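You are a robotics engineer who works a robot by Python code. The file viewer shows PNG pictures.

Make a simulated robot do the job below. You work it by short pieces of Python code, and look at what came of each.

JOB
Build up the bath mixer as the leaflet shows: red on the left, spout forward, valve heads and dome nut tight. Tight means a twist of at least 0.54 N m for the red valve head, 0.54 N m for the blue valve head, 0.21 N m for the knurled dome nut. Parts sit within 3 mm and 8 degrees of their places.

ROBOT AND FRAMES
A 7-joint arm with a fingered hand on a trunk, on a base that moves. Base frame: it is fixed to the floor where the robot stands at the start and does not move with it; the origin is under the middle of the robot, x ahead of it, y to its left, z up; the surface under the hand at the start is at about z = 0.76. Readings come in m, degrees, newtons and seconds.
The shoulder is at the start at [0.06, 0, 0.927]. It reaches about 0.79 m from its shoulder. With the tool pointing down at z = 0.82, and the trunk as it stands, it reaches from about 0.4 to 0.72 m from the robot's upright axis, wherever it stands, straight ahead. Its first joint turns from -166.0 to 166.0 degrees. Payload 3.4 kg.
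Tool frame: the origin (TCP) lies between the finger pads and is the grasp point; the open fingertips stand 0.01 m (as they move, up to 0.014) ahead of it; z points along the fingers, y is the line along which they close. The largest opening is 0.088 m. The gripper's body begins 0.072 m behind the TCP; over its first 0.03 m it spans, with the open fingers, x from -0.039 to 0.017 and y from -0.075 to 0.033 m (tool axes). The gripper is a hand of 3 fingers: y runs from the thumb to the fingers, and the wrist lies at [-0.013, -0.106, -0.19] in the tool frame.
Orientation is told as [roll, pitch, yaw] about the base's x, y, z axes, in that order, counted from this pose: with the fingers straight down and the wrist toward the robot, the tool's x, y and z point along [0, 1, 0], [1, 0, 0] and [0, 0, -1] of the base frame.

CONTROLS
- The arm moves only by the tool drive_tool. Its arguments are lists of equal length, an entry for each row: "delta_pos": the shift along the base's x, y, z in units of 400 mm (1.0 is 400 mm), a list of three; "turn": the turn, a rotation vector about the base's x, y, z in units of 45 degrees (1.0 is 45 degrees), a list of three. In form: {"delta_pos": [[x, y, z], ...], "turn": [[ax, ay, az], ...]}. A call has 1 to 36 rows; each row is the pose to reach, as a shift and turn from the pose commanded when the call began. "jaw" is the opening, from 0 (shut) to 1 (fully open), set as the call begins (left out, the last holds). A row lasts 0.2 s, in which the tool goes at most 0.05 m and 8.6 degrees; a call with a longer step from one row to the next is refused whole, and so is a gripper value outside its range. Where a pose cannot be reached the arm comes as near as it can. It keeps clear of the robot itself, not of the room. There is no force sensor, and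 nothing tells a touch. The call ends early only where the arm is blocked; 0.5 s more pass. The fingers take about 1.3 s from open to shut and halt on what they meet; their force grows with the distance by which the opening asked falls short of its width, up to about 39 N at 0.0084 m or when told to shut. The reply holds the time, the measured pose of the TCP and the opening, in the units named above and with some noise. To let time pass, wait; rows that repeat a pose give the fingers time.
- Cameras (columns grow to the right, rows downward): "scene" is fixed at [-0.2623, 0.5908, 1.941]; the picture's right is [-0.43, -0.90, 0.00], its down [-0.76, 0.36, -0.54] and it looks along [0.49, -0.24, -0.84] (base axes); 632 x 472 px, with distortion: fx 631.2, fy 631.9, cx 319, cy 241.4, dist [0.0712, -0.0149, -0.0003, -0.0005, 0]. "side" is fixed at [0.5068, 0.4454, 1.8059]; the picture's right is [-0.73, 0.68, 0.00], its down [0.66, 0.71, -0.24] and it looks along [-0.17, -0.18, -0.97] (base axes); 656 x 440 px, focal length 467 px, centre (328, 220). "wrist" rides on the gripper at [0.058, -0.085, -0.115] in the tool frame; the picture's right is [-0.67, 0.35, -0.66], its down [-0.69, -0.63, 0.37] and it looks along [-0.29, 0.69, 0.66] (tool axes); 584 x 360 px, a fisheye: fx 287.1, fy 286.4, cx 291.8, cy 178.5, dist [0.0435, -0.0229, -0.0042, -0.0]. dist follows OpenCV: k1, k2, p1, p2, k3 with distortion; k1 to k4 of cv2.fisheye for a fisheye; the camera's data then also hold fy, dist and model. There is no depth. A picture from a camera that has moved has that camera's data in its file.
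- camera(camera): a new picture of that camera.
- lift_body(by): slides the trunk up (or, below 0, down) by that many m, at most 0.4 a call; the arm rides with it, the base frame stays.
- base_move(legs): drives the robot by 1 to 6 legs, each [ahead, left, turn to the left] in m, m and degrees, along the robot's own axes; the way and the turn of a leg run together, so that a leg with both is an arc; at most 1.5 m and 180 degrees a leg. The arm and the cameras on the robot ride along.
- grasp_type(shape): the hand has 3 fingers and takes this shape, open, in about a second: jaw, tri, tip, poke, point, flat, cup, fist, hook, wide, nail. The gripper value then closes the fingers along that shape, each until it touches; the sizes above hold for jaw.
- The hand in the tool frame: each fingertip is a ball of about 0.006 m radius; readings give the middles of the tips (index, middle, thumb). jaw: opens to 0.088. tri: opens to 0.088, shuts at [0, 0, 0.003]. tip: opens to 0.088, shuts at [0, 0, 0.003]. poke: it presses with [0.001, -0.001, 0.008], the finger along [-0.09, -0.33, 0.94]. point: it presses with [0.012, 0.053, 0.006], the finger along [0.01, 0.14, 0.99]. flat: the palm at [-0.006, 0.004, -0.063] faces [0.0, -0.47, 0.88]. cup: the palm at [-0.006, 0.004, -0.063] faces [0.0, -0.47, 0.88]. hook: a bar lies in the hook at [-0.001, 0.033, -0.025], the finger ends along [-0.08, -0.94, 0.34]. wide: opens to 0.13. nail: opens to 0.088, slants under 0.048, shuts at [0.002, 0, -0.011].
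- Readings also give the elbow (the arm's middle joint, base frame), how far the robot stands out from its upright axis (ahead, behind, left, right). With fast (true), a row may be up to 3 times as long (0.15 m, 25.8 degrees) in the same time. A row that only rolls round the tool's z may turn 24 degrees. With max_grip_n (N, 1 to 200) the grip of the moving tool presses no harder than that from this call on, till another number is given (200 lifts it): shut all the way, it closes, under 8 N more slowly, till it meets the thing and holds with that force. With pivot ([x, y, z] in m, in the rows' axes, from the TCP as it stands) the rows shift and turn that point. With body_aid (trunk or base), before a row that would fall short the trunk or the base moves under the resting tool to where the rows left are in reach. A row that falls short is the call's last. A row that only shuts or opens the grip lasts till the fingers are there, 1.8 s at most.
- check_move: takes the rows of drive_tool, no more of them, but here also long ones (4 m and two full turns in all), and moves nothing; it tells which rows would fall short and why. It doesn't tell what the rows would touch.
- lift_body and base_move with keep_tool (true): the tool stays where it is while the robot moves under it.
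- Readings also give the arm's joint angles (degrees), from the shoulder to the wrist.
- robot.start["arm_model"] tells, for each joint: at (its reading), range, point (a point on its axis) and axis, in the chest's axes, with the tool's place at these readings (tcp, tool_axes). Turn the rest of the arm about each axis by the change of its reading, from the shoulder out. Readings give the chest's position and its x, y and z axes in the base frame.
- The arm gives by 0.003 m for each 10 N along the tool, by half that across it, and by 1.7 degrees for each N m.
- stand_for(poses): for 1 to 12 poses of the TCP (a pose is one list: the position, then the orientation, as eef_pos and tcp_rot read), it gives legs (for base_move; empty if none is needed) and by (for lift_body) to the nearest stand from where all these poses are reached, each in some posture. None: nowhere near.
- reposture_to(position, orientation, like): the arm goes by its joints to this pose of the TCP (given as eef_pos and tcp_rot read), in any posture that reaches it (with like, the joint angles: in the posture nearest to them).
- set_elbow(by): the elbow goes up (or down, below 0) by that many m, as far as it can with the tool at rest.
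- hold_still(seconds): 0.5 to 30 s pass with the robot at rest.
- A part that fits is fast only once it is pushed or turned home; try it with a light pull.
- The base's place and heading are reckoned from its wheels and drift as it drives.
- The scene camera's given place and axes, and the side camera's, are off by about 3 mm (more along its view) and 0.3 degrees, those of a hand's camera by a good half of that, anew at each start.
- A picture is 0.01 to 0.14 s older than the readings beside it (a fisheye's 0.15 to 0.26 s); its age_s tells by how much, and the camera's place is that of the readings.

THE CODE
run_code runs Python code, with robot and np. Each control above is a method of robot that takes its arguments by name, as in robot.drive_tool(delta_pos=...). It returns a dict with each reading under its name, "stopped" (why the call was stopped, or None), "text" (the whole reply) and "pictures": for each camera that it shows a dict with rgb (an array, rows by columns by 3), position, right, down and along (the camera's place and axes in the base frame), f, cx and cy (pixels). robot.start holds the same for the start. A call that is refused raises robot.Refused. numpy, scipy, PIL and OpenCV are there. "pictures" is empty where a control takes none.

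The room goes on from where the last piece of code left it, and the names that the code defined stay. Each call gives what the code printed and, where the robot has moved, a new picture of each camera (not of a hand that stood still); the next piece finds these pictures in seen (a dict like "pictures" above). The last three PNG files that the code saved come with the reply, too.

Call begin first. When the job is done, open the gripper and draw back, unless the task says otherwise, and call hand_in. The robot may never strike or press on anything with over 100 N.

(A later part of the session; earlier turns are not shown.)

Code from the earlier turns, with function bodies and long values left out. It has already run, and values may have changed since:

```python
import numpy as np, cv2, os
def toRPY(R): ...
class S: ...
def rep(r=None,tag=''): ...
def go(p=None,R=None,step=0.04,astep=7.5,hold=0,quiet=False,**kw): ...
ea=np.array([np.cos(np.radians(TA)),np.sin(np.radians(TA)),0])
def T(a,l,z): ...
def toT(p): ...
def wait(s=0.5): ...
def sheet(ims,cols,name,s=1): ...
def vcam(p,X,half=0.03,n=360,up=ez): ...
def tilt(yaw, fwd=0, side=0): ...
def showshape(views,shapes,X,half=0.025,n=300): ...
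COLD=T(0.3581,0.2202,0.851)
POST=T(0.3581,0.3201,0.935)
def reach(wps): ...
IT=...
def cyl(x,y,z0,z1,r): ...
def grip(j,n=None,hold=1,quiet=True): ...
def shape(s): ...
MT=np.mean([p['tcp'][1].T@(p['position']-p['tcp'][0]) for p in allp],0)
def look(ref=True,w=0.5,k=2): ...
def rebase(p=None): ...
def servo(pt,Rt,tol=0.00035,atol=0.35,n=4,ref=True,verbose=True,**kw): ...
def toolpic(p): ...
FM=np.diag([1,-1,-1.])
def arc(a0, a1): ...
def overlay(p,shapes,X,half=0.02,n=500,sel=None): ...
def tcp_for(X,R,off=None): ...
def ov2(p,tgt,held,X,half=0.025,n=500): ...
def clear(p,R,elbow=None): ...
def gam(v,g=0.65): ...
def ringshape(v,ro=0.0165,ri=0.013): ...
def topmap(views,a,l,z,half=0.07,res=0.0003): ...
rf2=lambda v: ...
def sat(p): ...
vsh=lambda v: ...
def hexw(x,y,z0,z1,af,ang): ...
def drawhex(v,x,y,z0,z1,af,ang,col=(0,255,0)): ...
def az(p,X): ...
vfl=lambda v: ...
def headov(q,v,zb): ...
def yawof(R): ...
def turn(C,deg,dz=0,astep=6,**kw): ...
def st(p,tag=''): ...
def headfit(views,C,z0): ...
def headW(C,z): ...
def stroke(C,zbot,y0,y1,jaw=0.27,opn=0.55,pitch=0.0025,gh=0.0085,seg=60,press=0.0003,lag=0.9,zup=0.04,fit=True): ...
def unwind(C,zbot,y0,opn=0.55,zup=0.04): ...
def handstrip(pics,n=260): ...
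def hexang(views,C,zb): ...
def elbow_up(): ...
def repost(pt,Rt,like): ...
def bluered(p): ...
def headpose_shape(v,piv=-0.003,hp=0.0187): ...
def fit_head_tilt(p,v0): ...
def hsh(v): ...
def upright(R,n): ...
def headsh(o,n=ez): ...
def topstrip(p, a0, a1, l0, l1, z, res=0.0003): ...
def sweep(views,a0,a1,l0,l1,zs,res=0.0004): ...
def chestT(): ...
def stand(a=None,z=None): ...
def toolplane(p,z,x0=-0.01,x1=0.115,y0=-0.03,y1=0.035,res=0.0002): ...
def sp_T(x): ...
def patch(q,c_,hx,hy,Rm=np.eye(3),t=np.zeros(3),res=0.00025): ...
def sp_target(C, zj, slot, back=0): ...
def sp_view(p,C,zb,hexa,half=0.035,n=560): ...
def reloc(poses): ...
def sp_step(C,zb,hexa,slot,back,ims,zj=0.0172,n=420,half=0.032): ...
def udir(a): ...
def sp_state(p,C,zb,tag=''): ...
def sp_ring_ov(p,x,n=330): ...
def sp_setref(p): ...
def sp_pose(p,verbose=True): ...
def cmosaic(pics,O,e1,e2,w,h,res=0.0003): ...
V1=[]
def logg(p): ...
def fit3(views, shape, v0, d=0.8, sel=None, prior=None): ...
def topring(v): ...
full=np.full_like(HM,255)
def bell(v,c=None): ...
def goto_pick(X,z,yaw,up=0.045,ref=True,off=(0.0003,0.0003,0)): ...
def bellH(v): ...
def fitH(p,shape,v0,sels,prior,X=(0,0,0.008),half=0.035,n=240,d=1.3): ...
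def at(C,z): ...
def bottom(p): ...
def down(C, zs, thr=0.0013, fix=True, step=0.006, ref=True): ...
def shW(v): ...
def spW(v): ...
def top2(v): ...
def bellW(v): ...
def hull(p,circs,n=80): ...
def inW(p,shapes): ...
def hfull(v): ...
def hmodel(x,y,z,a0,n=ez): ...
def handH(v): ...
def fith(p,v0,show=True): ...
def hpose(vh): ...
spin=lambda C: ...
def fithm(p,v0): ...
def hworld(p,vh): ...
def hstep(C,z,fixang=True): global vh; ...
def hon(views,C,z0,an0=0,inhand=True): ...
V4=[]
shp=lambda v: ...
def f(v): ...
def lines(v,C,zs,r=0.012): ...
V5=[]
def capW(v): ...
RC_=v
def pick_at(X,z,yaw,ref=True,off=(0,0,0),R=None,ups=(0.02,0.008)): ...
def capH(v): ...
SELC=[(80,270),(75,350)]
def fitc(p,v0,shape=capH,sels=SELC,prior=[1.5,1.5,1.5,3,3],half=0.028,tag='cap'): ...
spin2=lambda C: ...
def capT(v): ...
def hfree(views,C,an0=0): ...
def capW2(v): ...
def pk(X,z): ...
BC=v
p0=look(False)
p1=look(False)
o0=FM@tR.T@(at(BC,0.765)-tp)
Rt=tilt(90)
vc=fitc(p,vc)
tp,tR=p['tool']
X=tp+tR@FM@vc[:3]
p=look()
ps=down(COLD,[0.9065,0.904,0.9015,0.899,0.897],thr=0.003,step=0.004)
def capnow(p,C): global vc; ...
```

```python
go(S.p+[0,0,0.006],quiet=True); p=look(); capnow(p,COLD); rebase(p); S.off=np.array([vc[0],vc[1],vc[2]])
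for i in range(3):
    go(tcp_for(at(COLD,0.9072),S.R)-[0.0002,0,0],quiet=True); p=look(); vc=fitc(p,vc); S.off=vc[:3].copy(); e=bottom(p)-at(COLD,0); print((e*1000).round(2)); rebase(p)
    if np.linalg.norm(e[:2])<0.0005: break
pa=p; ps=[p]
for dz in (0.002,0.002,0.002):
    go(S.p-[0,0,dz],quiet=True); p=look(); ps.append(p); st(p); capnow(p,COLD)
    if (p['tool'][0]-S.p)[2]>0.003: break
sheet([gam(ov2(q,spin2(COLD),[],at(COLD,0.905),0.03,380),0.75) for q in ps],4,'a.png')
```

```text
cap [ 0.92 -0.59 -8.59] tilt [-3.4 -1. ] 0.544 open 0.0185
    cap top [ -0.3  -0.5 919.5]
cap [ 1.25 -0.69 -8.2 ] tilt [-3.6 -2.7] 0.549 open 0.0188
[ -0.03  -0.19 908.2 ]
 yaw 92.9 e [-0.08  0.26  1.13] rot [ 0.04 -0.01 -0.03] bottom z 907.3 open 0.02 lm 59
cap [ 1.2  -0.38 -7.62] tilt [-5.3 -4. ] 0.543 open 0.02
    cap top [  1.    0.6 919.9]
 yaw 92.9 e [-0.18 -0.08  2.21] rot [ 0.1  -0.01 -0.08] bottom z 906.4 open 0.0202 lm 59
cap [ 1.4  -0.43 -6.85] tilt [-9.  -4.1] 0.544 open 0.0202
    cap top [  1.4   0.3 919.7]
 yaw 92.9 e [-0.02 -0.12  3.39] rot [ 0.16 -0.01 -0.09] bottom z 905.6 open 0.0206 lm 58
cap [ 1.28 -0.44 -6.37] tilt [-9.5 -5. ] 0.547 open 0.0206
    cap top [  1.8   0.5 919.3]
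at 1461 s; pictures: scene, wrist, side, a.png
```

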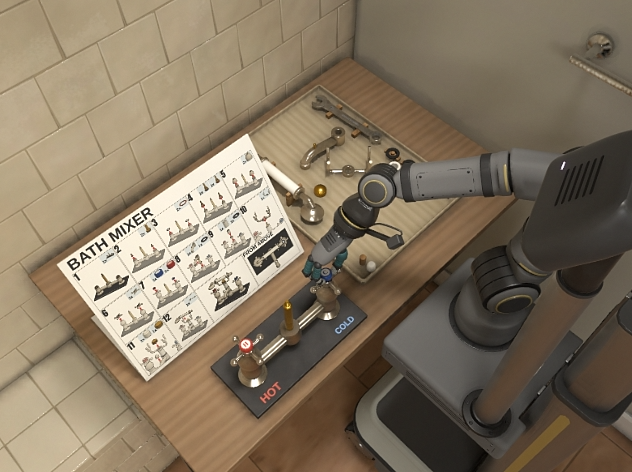

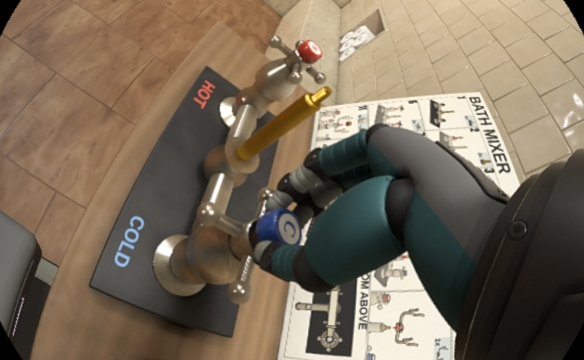

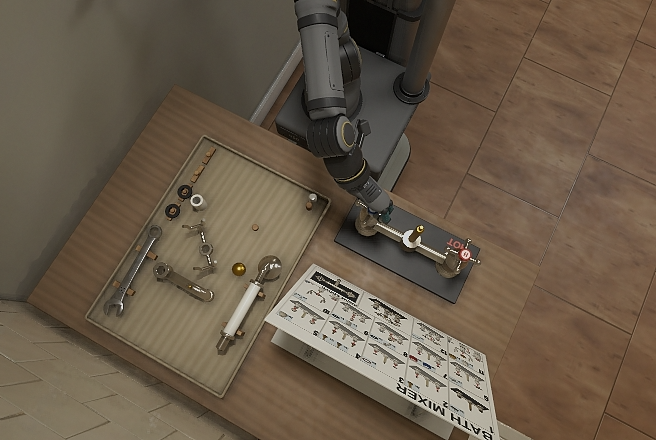

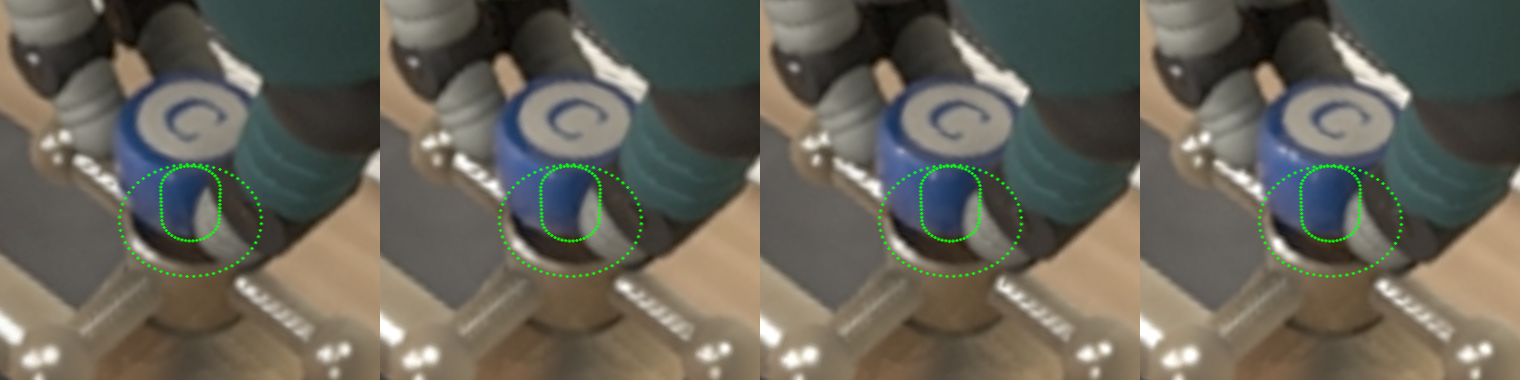

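```python
go(S.p+[0,0,0.008],quiet=True); p=look(); print(S.last['opening'],S.last['fingertips'])
def capW3(v): return [[((v[0],v[1],v[2]),v[5]),((v[0],v[1],v[3]),v[5]),((v[0],v[1],v[4]),v[6]+0.001)],[((v[0],v[1],v[4]),v[6])]]
v,s=fit3(V5+[V1[2],V1[1]],capW3,[RC_[0],RC_[1],0.764,0.7755,0.7771,0.0115,0.00855]); print((v*1000).round(2),s); CM=v
for q in V4: q['mask']=full
v2,s=fit3([V4[2]],lambda u:capW3([u[0],u[1],u[2],*CM[3:]]),[IT['blue'][0],IT['blue'][1],0.764]); print((v2*1000).round(2),s)
sheet([gam(q,0.75) for q in showshape(V5+[V1[1]],capW3(v),at(v,0.772),0.018,400)]+[gam(vcam(toolpic(p),np.zeros(3),0.022,400),0.7)],4,'a.png')
```

```text
0.0206 [[0.0073, 0.0141, 0.0028], [-0.0084, 0.0163, 0.0021], [-0.0019, -0.0134, 0.0009]]
[355.8  214.02 765.74 776.26 776.99  11.5    8.53] 0.81229097
[764.92 286.12 764.09] 0.84567803
at 1462 s; pictures: scene, wrist, side, a.png
```

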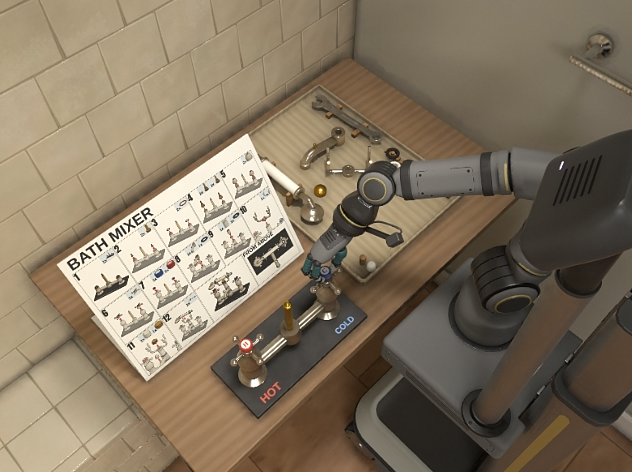

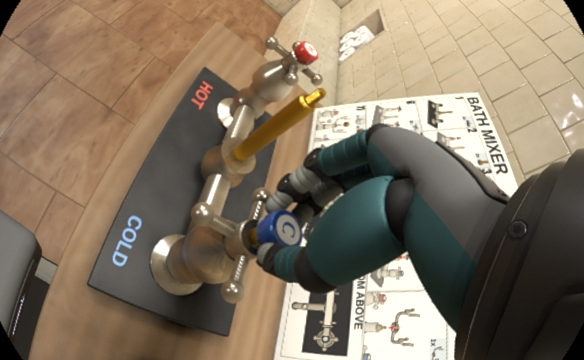

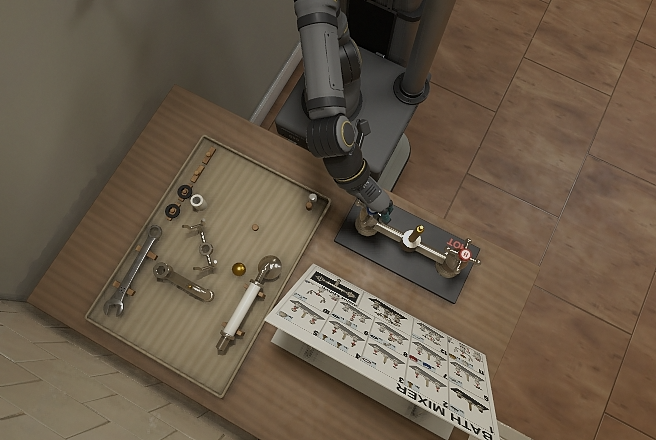

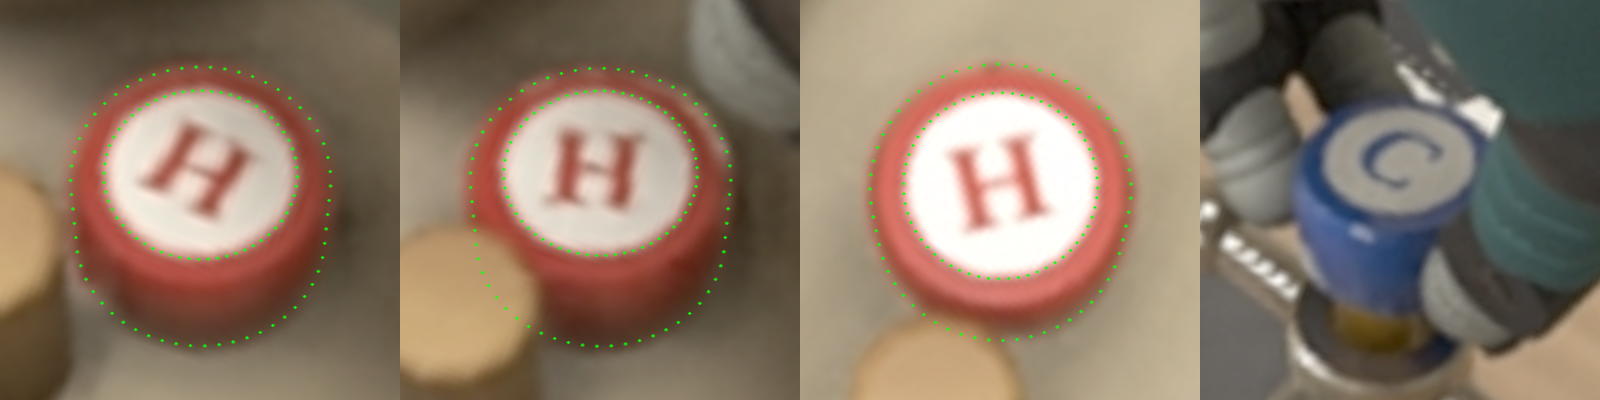

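```python
vc=fitc(p,vc); tips=[]
for i in range(6): wait(0.5); tips.append(S.last['fingertips'])
print(np.mean(tips,0)*1000)
p=look(); vc=fitc(p,vc)
cdir=FM@MT/np.linalg.norm(MT)
def capoff(vc,dz=0.0013): return vc[:3]-cdir*dz/cdir[2]
S.off=capoff(vc); Rt=upright(tilt(93),(vc[3]+0.0005,vc[4]+0.0007,0.02)); print(S.off*1000,toRPY(Rt))
p=servo(tcp_for(at(COLD,0.9095),Rt),Rt,n=3); vc=fitc(p,vc); S.off=capoff(vc); print((bottom(p)-at(COLD,0))*1000)
sheet([gam(ov2(p,spin2(COLD),capH(np.r_[S.off,vc[3:]]),at(COLD,0.908),0.03,600),0.75)],1,'a.png')
```

```text
cap [ 0.81 -0.04 -6.38] tilt [-6.1 -2.7] 0.55 open 0.0206
[[  7.3     14.1      2.8   ]
 [ -8.      15.3      1.6333]
 [ -0.9333 -13.9167   1.8167]]
cap [ 1.09  0.4  -6.83] tilt [-3.8 -3. ] 0.552 open 0.0185
[ 0.4171 -0.5595 -8.1267] [-2.3483 -0.9459 93.0194]
 servo [-0.93 -0.33  0.04] [-0.05  0.22  0.17] 53
 servo [-0.1  -0.53  0.22] [ 0.23 -0.44  0.15] 53
 servo [0.25 0.31 0.46] [-0.2  -0.16 -0.36] 49
cap [ 1.77  0.44 -6.45] tilt [-4.6 -3.9] 0.547 open 0.0189
[ -0.9753  -0.3673 909.3855]
at 1469 s; pictures: scene, wrist, side, a.png
```

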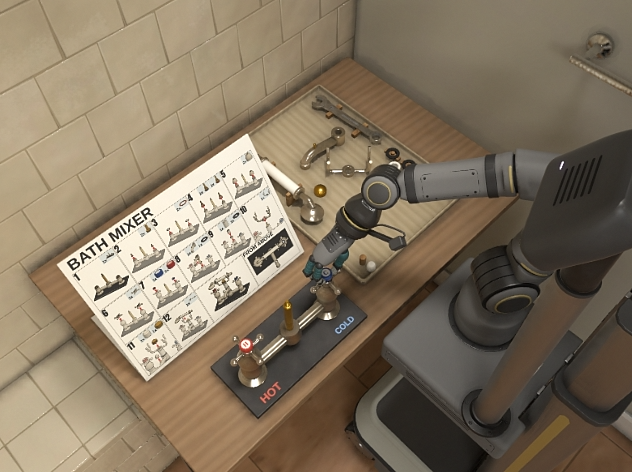

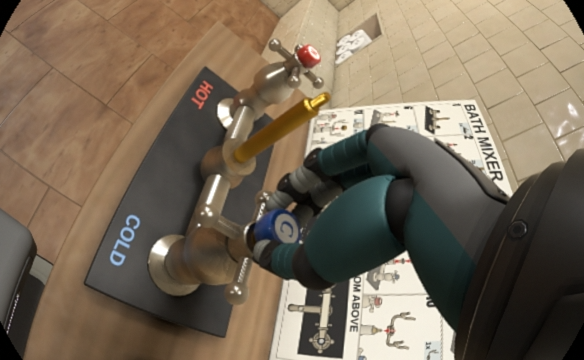

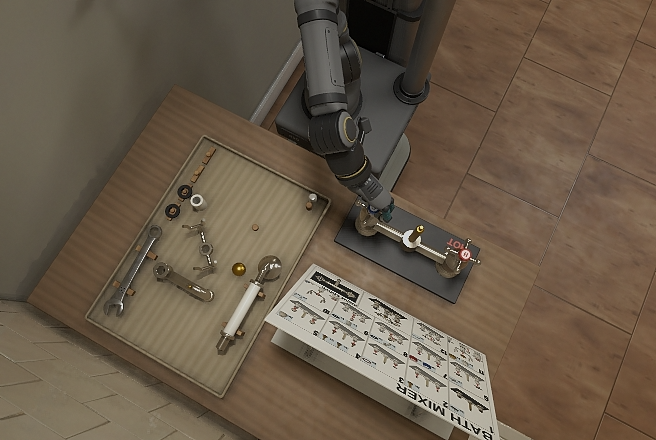

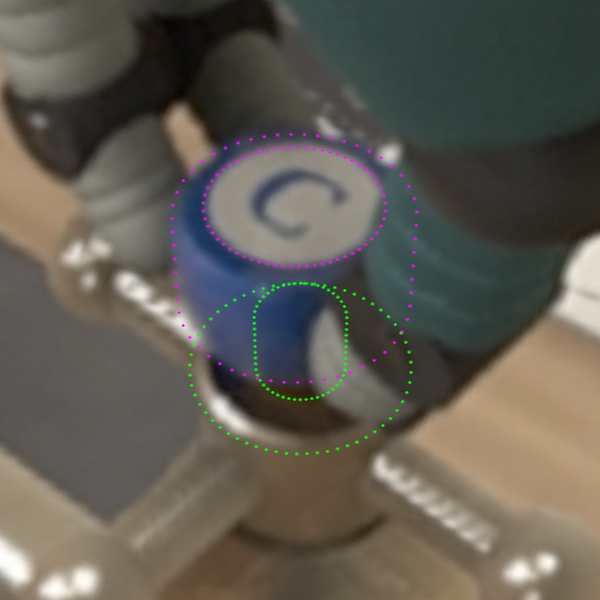

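```python
rebase(p); S.off=(S.off+np.array([0.0008,-0.0005,-0.008]))/2
go(tcp_for(at(COLD,0.9082),S.R),quiet=True); p=look(); vc=fitc(p,vc); print((bottom(p)-at(COLD,0))*1000); rebase(p)
ps=[p]
for z in (0.9065,0.905,0.9035,0.902):
    go(tcp_for(at(COLD,z),S.R),quiet=True); p=look(); ps.append(p); st(p,'%.1f'%(z*1000)); capnow(p,COLD)
    if (p['tool'][0]-S.p)[2]>0.0016: break
sheet([gam(ov2(q,spin2(COLD),[],at(COLD,0.905),0.03,380),0.75) for q in ps],4,'a.png')
```

```text
cap [ 1.79  0.62 -6.24] tilt [-4.4 -4.1] 0.548 open 0.019
[ -0.4718  -0.2622 909.0822]
906.5 yaw 93.4 e [-0.28 -0.03  1.21] rot [ 0.04 -0.01 -0.03] bottom z 907.7 open 0.02 lm 51
cap [ 1.69  0.38 -5.91] tilt [-6.4 -5.3] 0.55 open 0.02
    cap top [ -0.2  -0.1 921.7]
905.0 yaw 93.4 e [-0.17  0.08  2.26] rot [ 0.06 -0.03 -0.04] bottom z 907.3 open 0.0196 lm 51
cap [ 1.75  0.59 -5.54] tilt [-6.7 -6.4] 0.546 open 0.0196
    cap top [ -0.1   0.  921.6]
at 1472 s; pictures: scene, wrist, side, a.png
```

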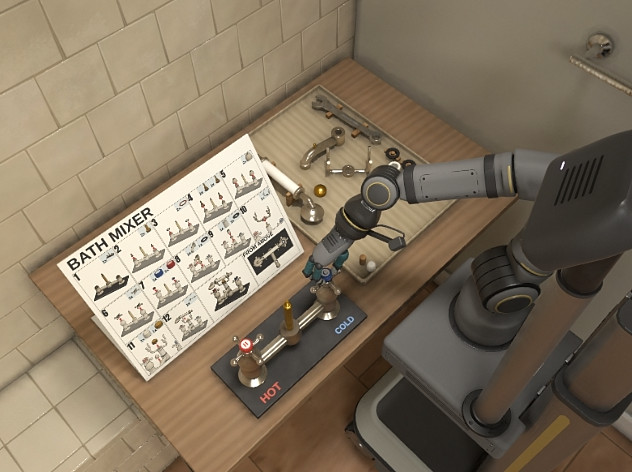

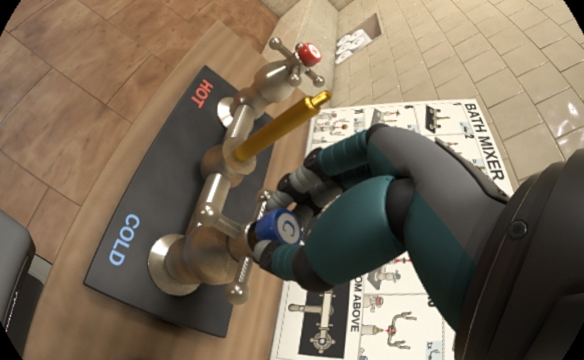

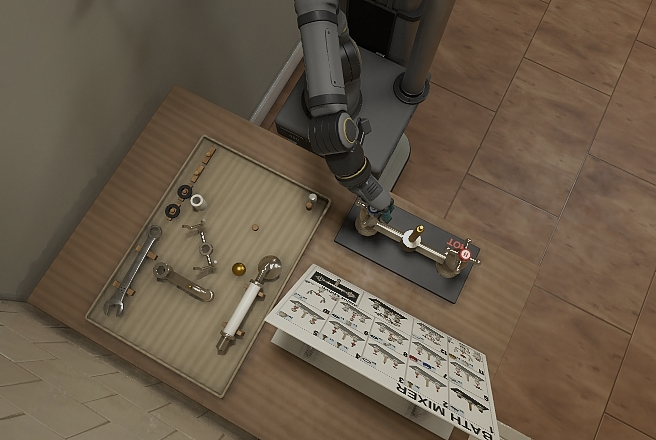

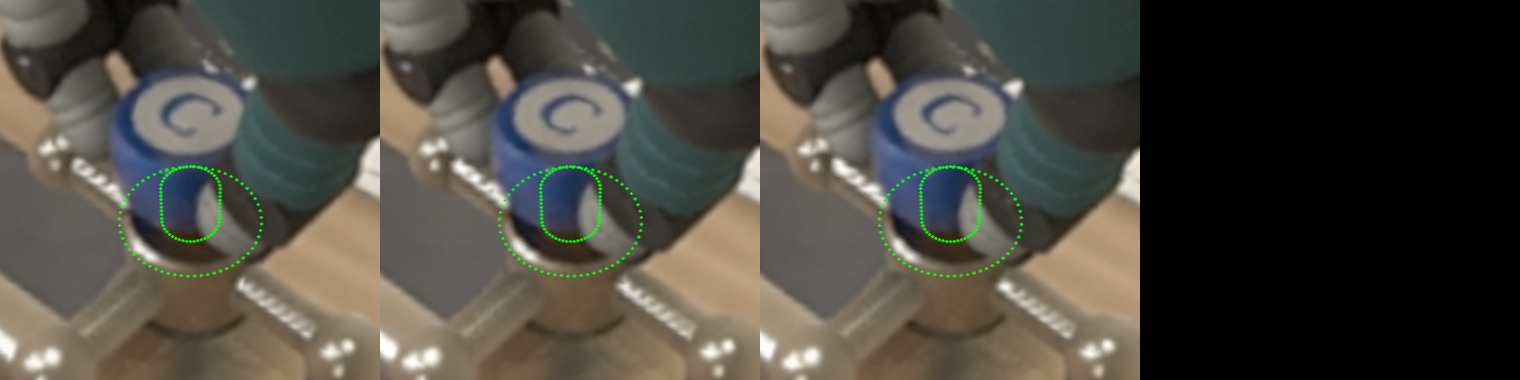

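```python
p=ps[-1]
def fitc2(p,z,t0=(0,0)):
    q=vcam(toolpic(p),np.zeros(3),0.028,220); sel=lambda P_,N,k:arc(*SELC[k])(P_,N,k)
    v0=vc[:3]-cdir*(vc[2]-z)/cdir[2]
    v,s=fit3([q],lambda u:capH([u[0],u[1],z,u[2],u[3]]),[v0[0],v0[1],t0[0],t0[1]],d=1.4,sel=sel,prior=[4,4,4,4])
    v=np.array([v[0],v[1],z,v[2],v[3]]); tp,tR=p['tool']; n=np.array([v[3],v[4],0.02]); n/=np.linalg.norm(n)
    print('cap',(v[:3]*1000).round(2),'tilt',np.degrees(v[3:]/0.02).round(1),round(float(s),3),'| base',((tp+tR@FM@v[:3]-at(COLD,0))*1000).round(1),'top',((tp+tR@FM@(v[:3]+0.0121*n)-at(COLD,0))*1000).round(1),'wtilt',np.degrees((tR@FM@n)[:2]).round(1)); return v
zc=0.9066-p['tool'][0][2]; print(zc); vc=fitc2(p,zc,vc[3:])
go(S.p+[0,0,0.004],quiet=True); p=look(); zc-=0.0005; vc=fitc2(p,zc,vc[3:]); rebase(p)
for i in range(3):
    S.off=vc[:3].copy(); go(tcp_for(at(COLD,0.9080),S.R),quiet=True); p=look(); vc=fitc2(p,zc,vc[3:]); S.off=vc[:3].copy(); rebase(p)
    if np.linalg.norm((bottom(p)-COLD)[:2])<0.0004: break
ps=[p]
for z in (0.9063,0.9048,0.9033,0.902):
    go(tcp_for(at(COLD,z),S.R),quiet=True); p=look(); ps.append(p); st(p,'%.1f'%(z*1000)); vc=fitc2(p,zc,vc[3:])
    if (p['tool'][0]-S.p)[2]>0.0016: break
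sheet([gam(ov2(q,spin2(COLD),[],at(COLD,0.905),0.03,380),0.75) for q in ps],4,'a.png')
```

```text
-0.008557179538727255
cap [ 0.07 -2.1  -8.56] tilt [-6.3 -4.8] 0.532 | base [  0.6   1.7 906.6] top [  1.5   2.5 918.7] wtilt [3.8 3.7]
cap [ 0.34 -1.85 -9.06] tilt [-5.6 -4.2] 0.535 | base [  0.6   1.6 907.4] top [  1.1   2.3 919.4] wtilt [2.7 3.5]
cap [ 0.15 -1.95 -9.06] tilt [-6.2 -2. ] 0.545 | base [  1.    0.5 907.6] top [  1.7   0.8 919.7] wtilt [3.4 1.3]
cap [ 0.19 -1.64 -9.06] tilt [-3.5 -3.3] 0.546 | base [ -0.3  -0.4 908.3] top [ -0.1   0.2 920.4] wtilt [0.7 2.5]
cap [-0.01 -1.77 -9.06] tilt [-3.4 -2.7] 0.534 | base [  0.5   0.4 907.7] top [  0.6   0.7 919.8] wtilt [0.6 1.8]
906.3 yaw 93.4 e [ 0.08 -0.59  0.24] rot [ 0.02  0.   -0.  ] bottom z 906.5 open 0.0199 lm 53
cap [ 0.18 -1.59 -9.06] tilt [-3.6 -3.8] 0.55 | base [ -0.1  -0.8 906.5] top [  0.1  -0.2 918.6] wtilt [0.7 2.9]
904.8 yaw 93.4 e [-0.15  0.2  -0.7 ] rot [-0.03  0.02 -0.  ] bottom z 904.1 open 0.0199 lm 52
cap [ 0.28 -1.66 -9.06] tilt [-3.7 -2.5] 0.542 | base [ -0.4   0.1 904.1] top [ -0.2   0.4 916.2] wtilt [0.9 1.6]
903.3 yaw 93.4 e [-0.18  0.03 -0.49] rot [-0.01  0.01 -0.01] bottom z 902.8 open 0.0199 lm 54
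cap [ 0.07 -1.88 -9.06] tilt [-3.4 -2.2] 0.544 | base [ -0.3   0.1 902.8] top [ -0.1   0.4 914.9] wtilt [0.6 1.3]
902.0 yaw 93.4 e [-0.75  0.04 -0.39] rot [-0.02  0.   -0.01] bottom z 901.6 open 0.0199 lm 55
cap [ 0.38 -1.96 -9.06] tilt [-6.2 -1. ] 0.555 | base [ -1.1   0.2 901.6] top [ -0.4   0.3 913.7] wtilt [3.5 0.3]
at 1481 s; pictures: scene, wrist, side, a.png
```

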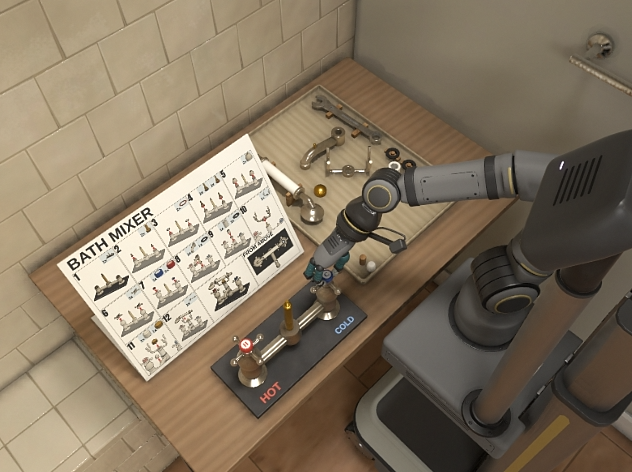

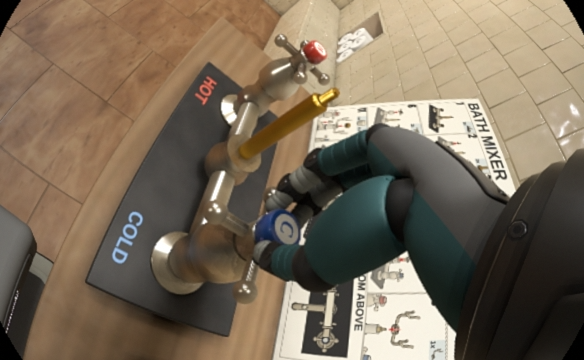

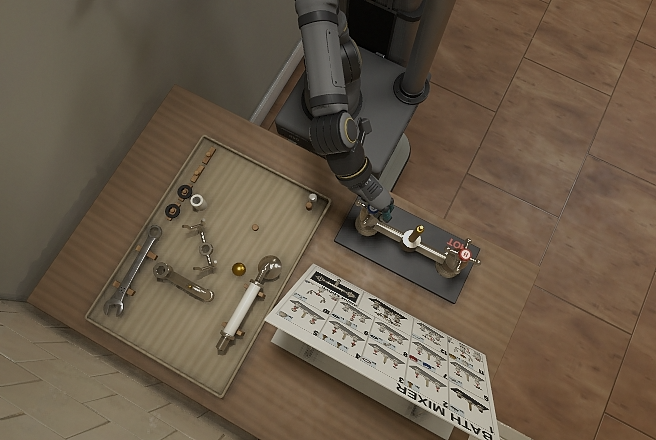

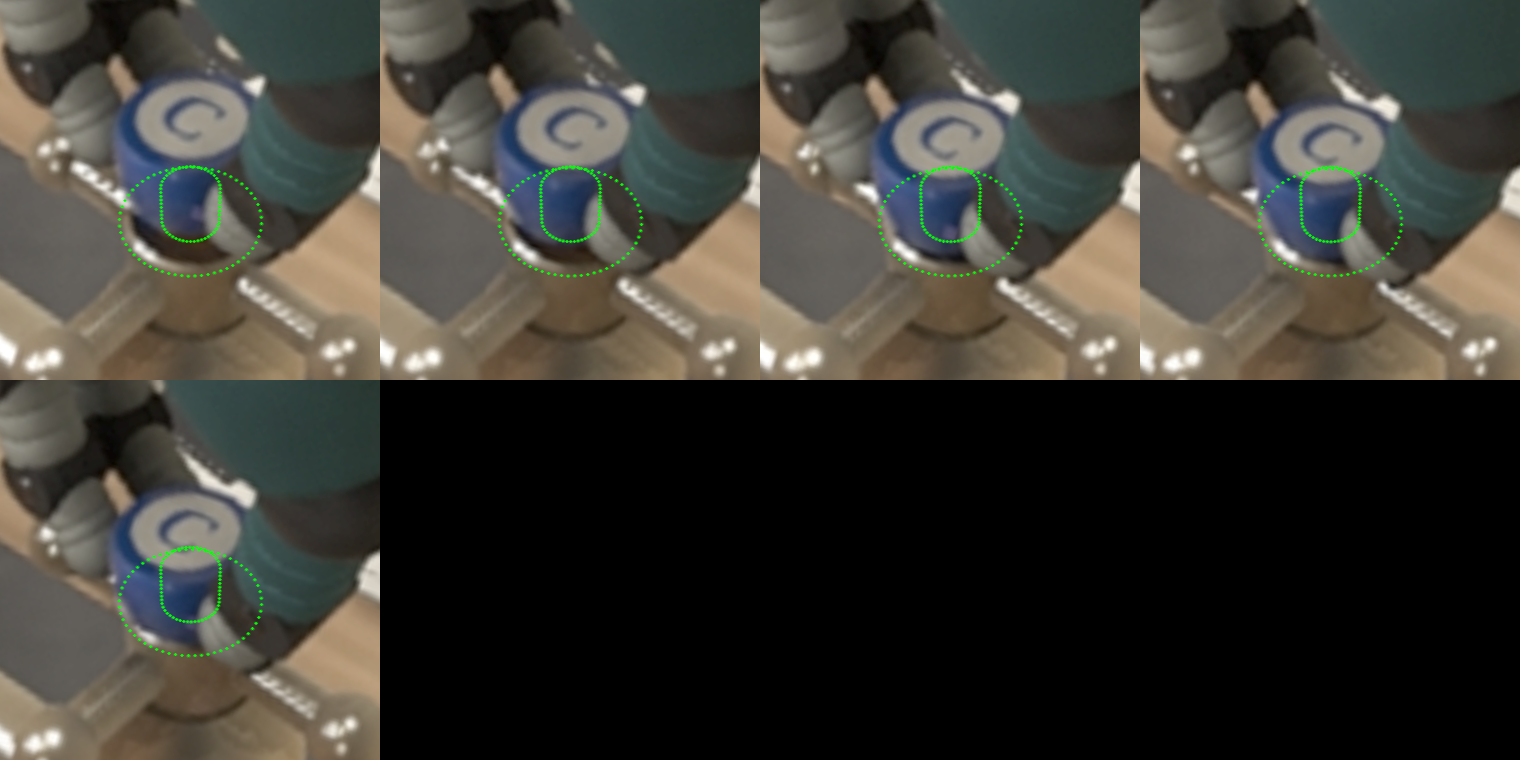

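```python
pp=[]
for z in (0.899,0.896,0.893,0.900,0.9025,0.904):
    go(at(S.p,tcp_for(at(COLD,z),S.R)[2]),quiet=True,step=0.003); p=look(); st(p,'z %.1f'%(z*1000)); p['mask']=full; pp.append(p)
    v,s=fit3([p],lambda u:[[((COLD[0],COLD[1],u[0]),0.00855)]],[0.9135],sel=lambda P_,N,k:arc(75,330)(P_,N,k)); print('   top z',v*1000)
sheet([gam(vcam(q,at(COLD,0.903),0.025,260),0.75) for q in pp],6,'a.png')
```

```text
z 899.0 yaw 93.4 e [-0.53 -0.21  1.31] rot [ 0.15 -0.01 -0.01] bottom z 900.3 open 0.0196 lm 55
   top z [912.8875]
z 896.0 yaw 93.4 e [-0.55 -0.24  3.5 ] rot [ 0.22 -0.07 -0.01] bottom z 899.5 open 0.0199 lm 56
   top z [912.8875]
z 893.0 yaw 93.4 e [-0.51 -0.14  5.72] rot [ 0.34 -0.16 -0.01] bottom z 898.7 open 0.0204 lm 56
   top z [912.8875]
z 900.0 yaw 93.4 e [-0.56 -0.28  0.12] rot [ 0.01  0.02 -0.02] bottom z 900.1 open 0.02 lm 55
   top z [912.9625]
z 902.5 yaw 93.4 e [-0.54 -0.35 -1.43] rot [-0.03  0.03  0.  ] bottom z 901.1 open 0.0195 lm 56
   top z [912.95]
z 904.0 yaw 93.4 e [-0.57 -0.34 -2.52] rot [-0.03  0.02 -0.01] bottom z 901.5 open 0.0198 lm 54
   top z [913.0688]
at 1487 s; pictures: scene, wrist, side, a.png
```

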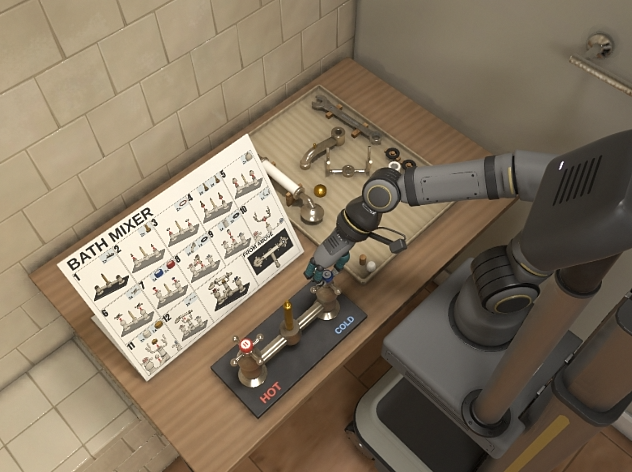

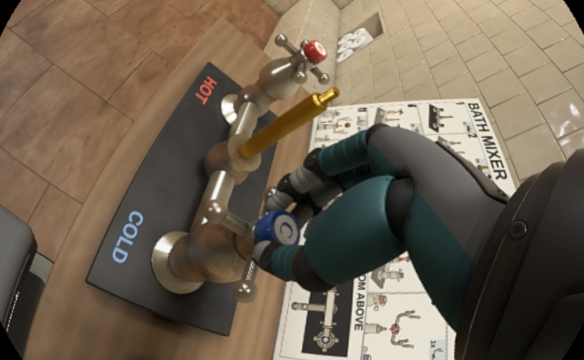

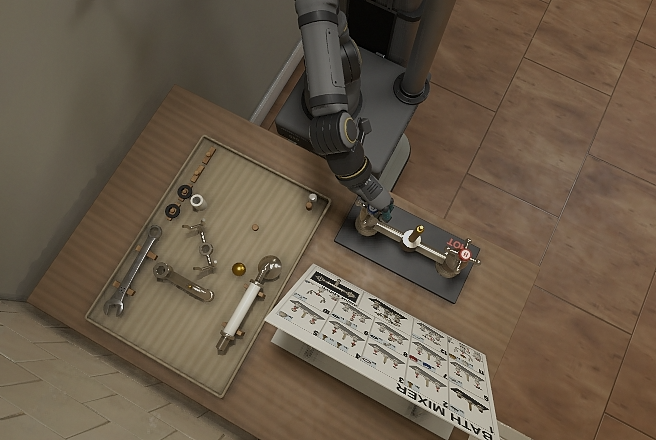

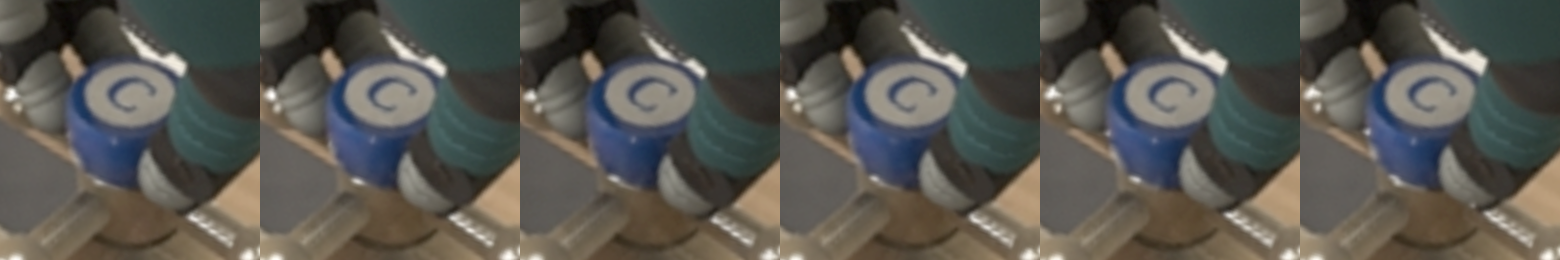

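```python
go(at(S.p,tcp_for(at(COLD,0.9005),S.R)[2]),quiet=True); grip(0.40,hold=2)
go(S.p+[0,0,0.045],step=0.01,quiet=True); vs=[look()]
go(R=tilt(50),quiet=True); vs.append(look())
v,sh=hfree(vs,COLD,-3)
go(T(0.44,0.15,0.97),tilt(105),quiet=True)
w1=(T(0.45,0.13,0.87),tilt(108,35)); w2=(T(0.44,0.205,0.865),tilt(108,38))
print(reach([w1,w2])[0],clear(*w1),clear(*w2), toT(w2[0]+w2[1]@MT))
go(*w1,quiet=True,step=0.02); pa=look(); go(*w2,quiet=True,step=0.015); pb=look(); print(pa['nlm'],pb['nlm'],S.last['elbow'])
sheet([gam(vcam(pb,at(COLD,0.895),0.035,600),0.75),gam(vcam(pa,at(POST,0.88),0.075,600),0.75)],2,'a.png')
```

```text
handle [  0.4  -0.2 882.6] arms -3.1 score 0.41
True {'cam': np.float64(0.2), 'wrist': np.float64(0.197), 'body': np.float64(0.113), 'fore': np.float64(0.207), 'tips': np.float64(0.09)} {'cam': np.float64(0.162), 'wrist': np.float64(0.141), 'body': np.float64(0.079), 'fore': np.float64(0.151), 'tips': np.float64(0.076)} [0.3808 0.0713 0.9022]
9 12 [0.1941, 0.1301, 1.1605]
at 1500 s; pictures: scene, wrist, side, a.png
```

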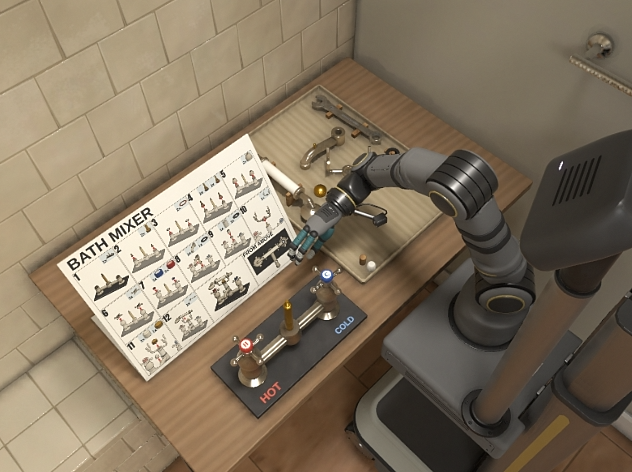

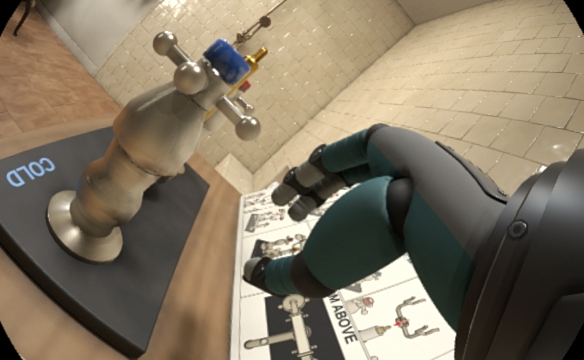

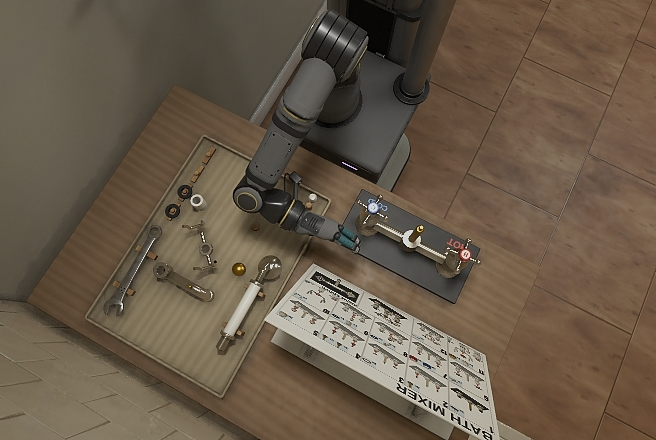

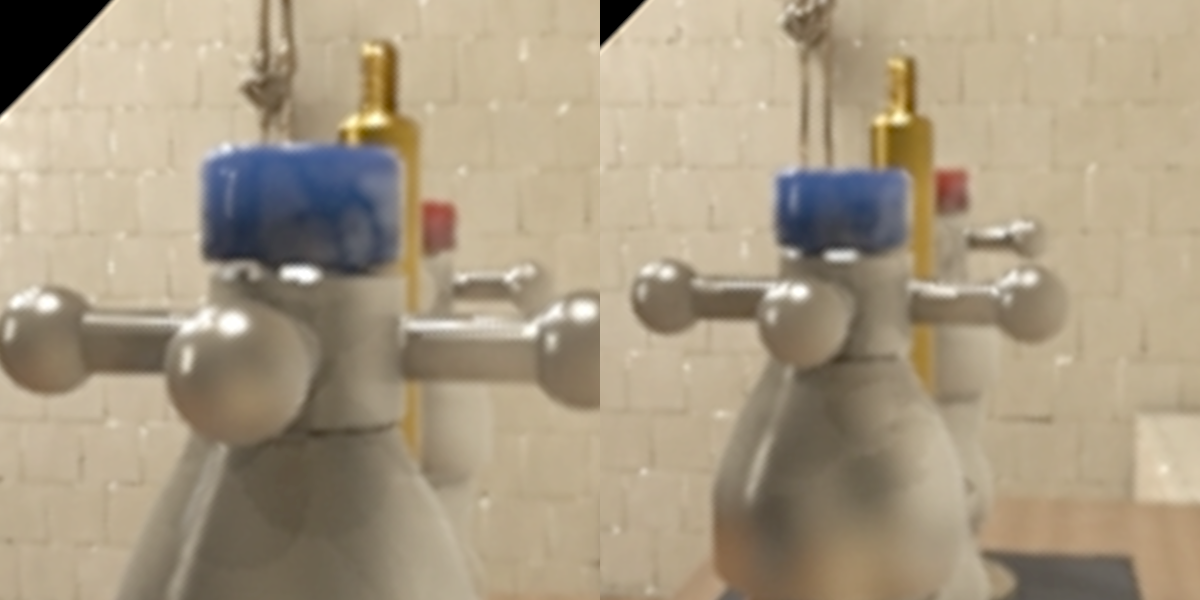

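```python
go(*w1,quiet=True,step=0.02); go(T(0.50,0.02,0.93),tilt(70),quiet=True); grip(0.4,200)
V6=[]
for w in [(T(0.60,-0.10,0.88),tilt(60)),(T(0.60,-0.19,0.87),tilt(20)),(T(0.56,-0.22,0.86),tilt(-25)),(T(0.70,-0.13,0.87),tilt(-10)),(T(0.72,-0.06,0.87),tilt(25)),(T(0.66,-0.03,0.87),tilt(60))]:
    ok=reach([w]); print(ok[0],clear(*w))
    if not ok[0]: print(ok[1]); continue
    go(*w,quiet=True); V6.append(look(False)); print(S.last['joint angles']); V6[-1]['mask']=full
sheet(topmap(V6[:3],0.53,-0.15,0.776,0.09,0.00034),3,'a.png')
sheet([gam(vcam(p,T(0.668,-0.06,0.785),0.085,530),0.7) for p in V6[3:]],3,'b.png')
```

```text
True {'cam': np.float64(0.258), 'wrist': np.float64(0.296), 'body': np.float64(0.24), 'fore': np.float64(0.299), 'tips': np.float64(0.202)}
[-13.8, 36.0, -53.5, 84.7, 68.2, 73.8, -94.9]
True {'cam': np.float64(0.272), 'wrist': np.float64(0.329), 'body': np.float64(0.308), 'fore': np.float64(0.325), 'tips': np.float64(0.331)}
[-17.6, 37.0, -63.3, 92.3, 71.1, 54.2, -70.4]
True {'cam': np.float64(0.252), 'wrist': np.float64(0.29), 'body': np.float64(0.311), 'fore': np.float64(0.299), 'tips': np.float64(0.322)}
[-38.4, 48.3, -84.9, 104.4, 64.1, 41.4, -23.2]
True {'cam': np.float64(0.162), 'wrist': np.float64(0.19), 'body': np.float64(0.222), 'fore': np.float64(0.2), 'tips': np.float64(0.243)}
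[-28.0, 59.1, -74.5, 70.5, 62.9, 51.1, -11.3]
True {'cam': np.float64(0.134), 'wrist': np.float64(0.182), 'body': np.float64(0.178), 'fore': np.float64(0.192), 'tips': np.float64(0.206)}
[-21.6, 53.2, -59.7, 65.0, 70.4, 55.2, -46.5]
True {'cam': np.float64(0.172), 'wrist': np.float64(0.211), 'body': np.float64(0.167), 'fore': np.float64(0.221), 'tips': np.float64(0.134)}
[-18.0, 44.8, -51.2, 73.0, 72.3, 70.3, -83.9]
at 1518 s; pictures: scene, wrist, side, a.png, b.png
```

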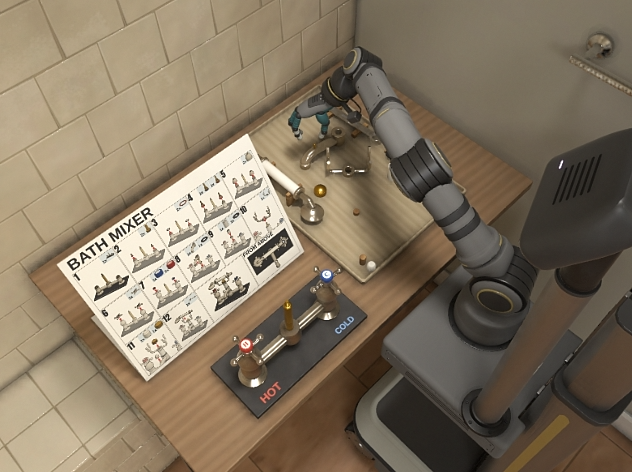

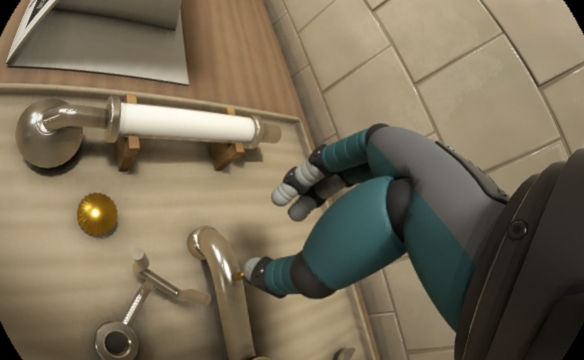

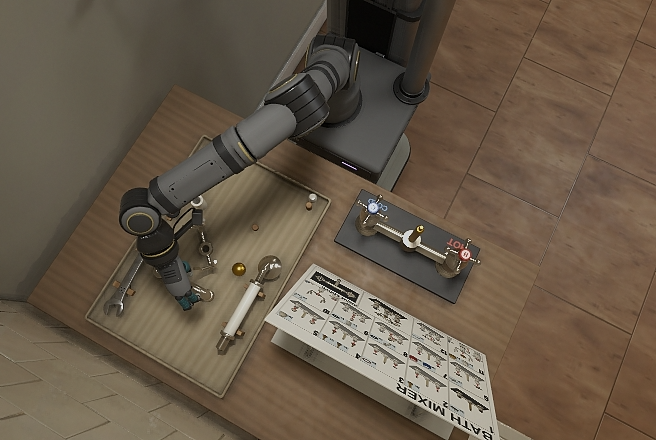

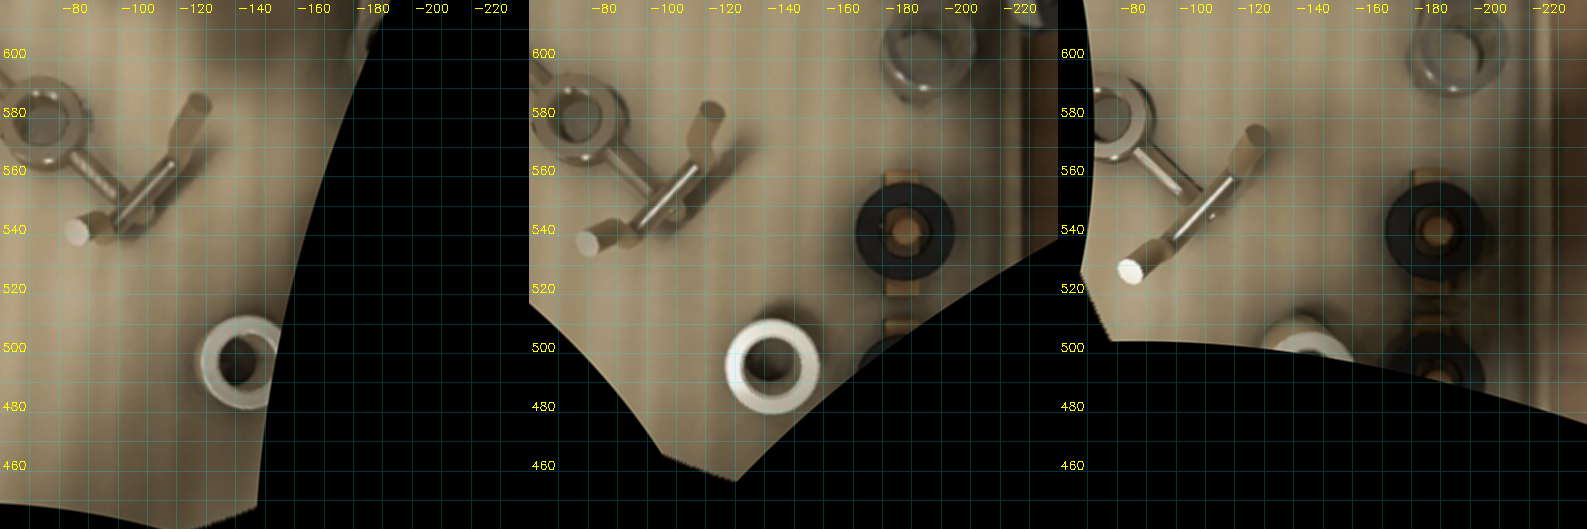

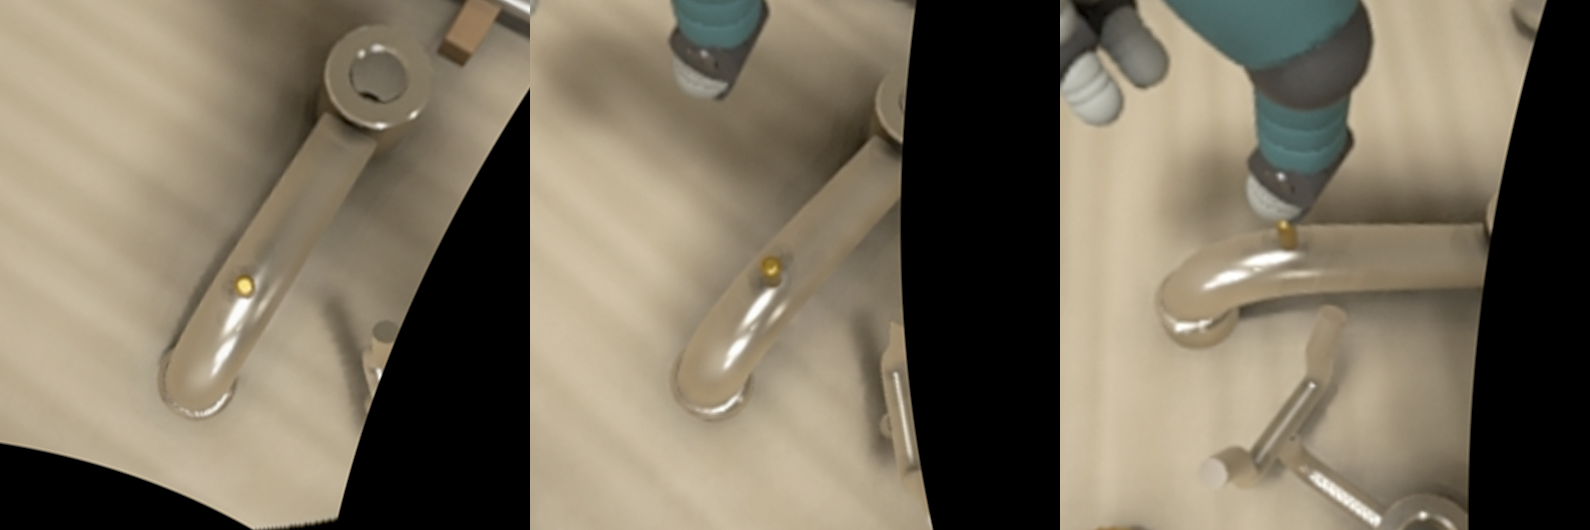

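```python
go(T(0.60,-0.12,0.92),tilt(10),quiet=True); 
w=(T(0.5415,-0.1865,0.88),tilt(-62)); print(reach([w,(T(0.5415,-0.1865,0.768),tilt(-62))]))
go(*w); print(S.last['elbow'])
shape('nail'); grip(0.46,5,hold=2); print(S.last['fingertips'],S.last['opening'])
go(T(0.5415,-0.1865,0.825),quiet=True,step=0.02); p=look(False); p['mask']=full
def bwW(v): return [cyl(v[0],v[1],0.7725,0.7755,0.0167),[((v[0],v[1],0.7755),0.0092)]]
v,s=fit3([p],bwW,IT['bw2'][:2]); print(toT(at(v,0)),s); BW=v
sheet([gam(overlay(p,bwW(v),at(v,0.775),0.04,600),0.6)],1,'a.png')
```

```text
(True, 'every row is in reach\nfingertips at the last pose, as now bent (base frame): [[0.588, -0.019, 0.764], [0.576, -0.027, 0.765], [0.56, 0.019, 0.765]]')
 t 1522.2 pos [0.5699, 0.0, 0.8799] rot [0.3, -0.4, -62.0] open 0.0339 err mm [-1.5  0.6 -0.3] deg [-0.2 -0.5 -0.2] q [-47.1, 68.1, -98.9, 99.2, 49.6, 61.4, 29.9] 
[0.2396, 0.242, 1.0299]
[[0.0013, 0.0261, -0.0109], [-0.0085, -0.0026, -0.0381], [0.0002, -0.0272, -0.0112]] 0.0409
[ 0.541  -0.1882  0.    ] 0.72910583
at 1527 s; pictures: scene, wrist, side, a.png
```

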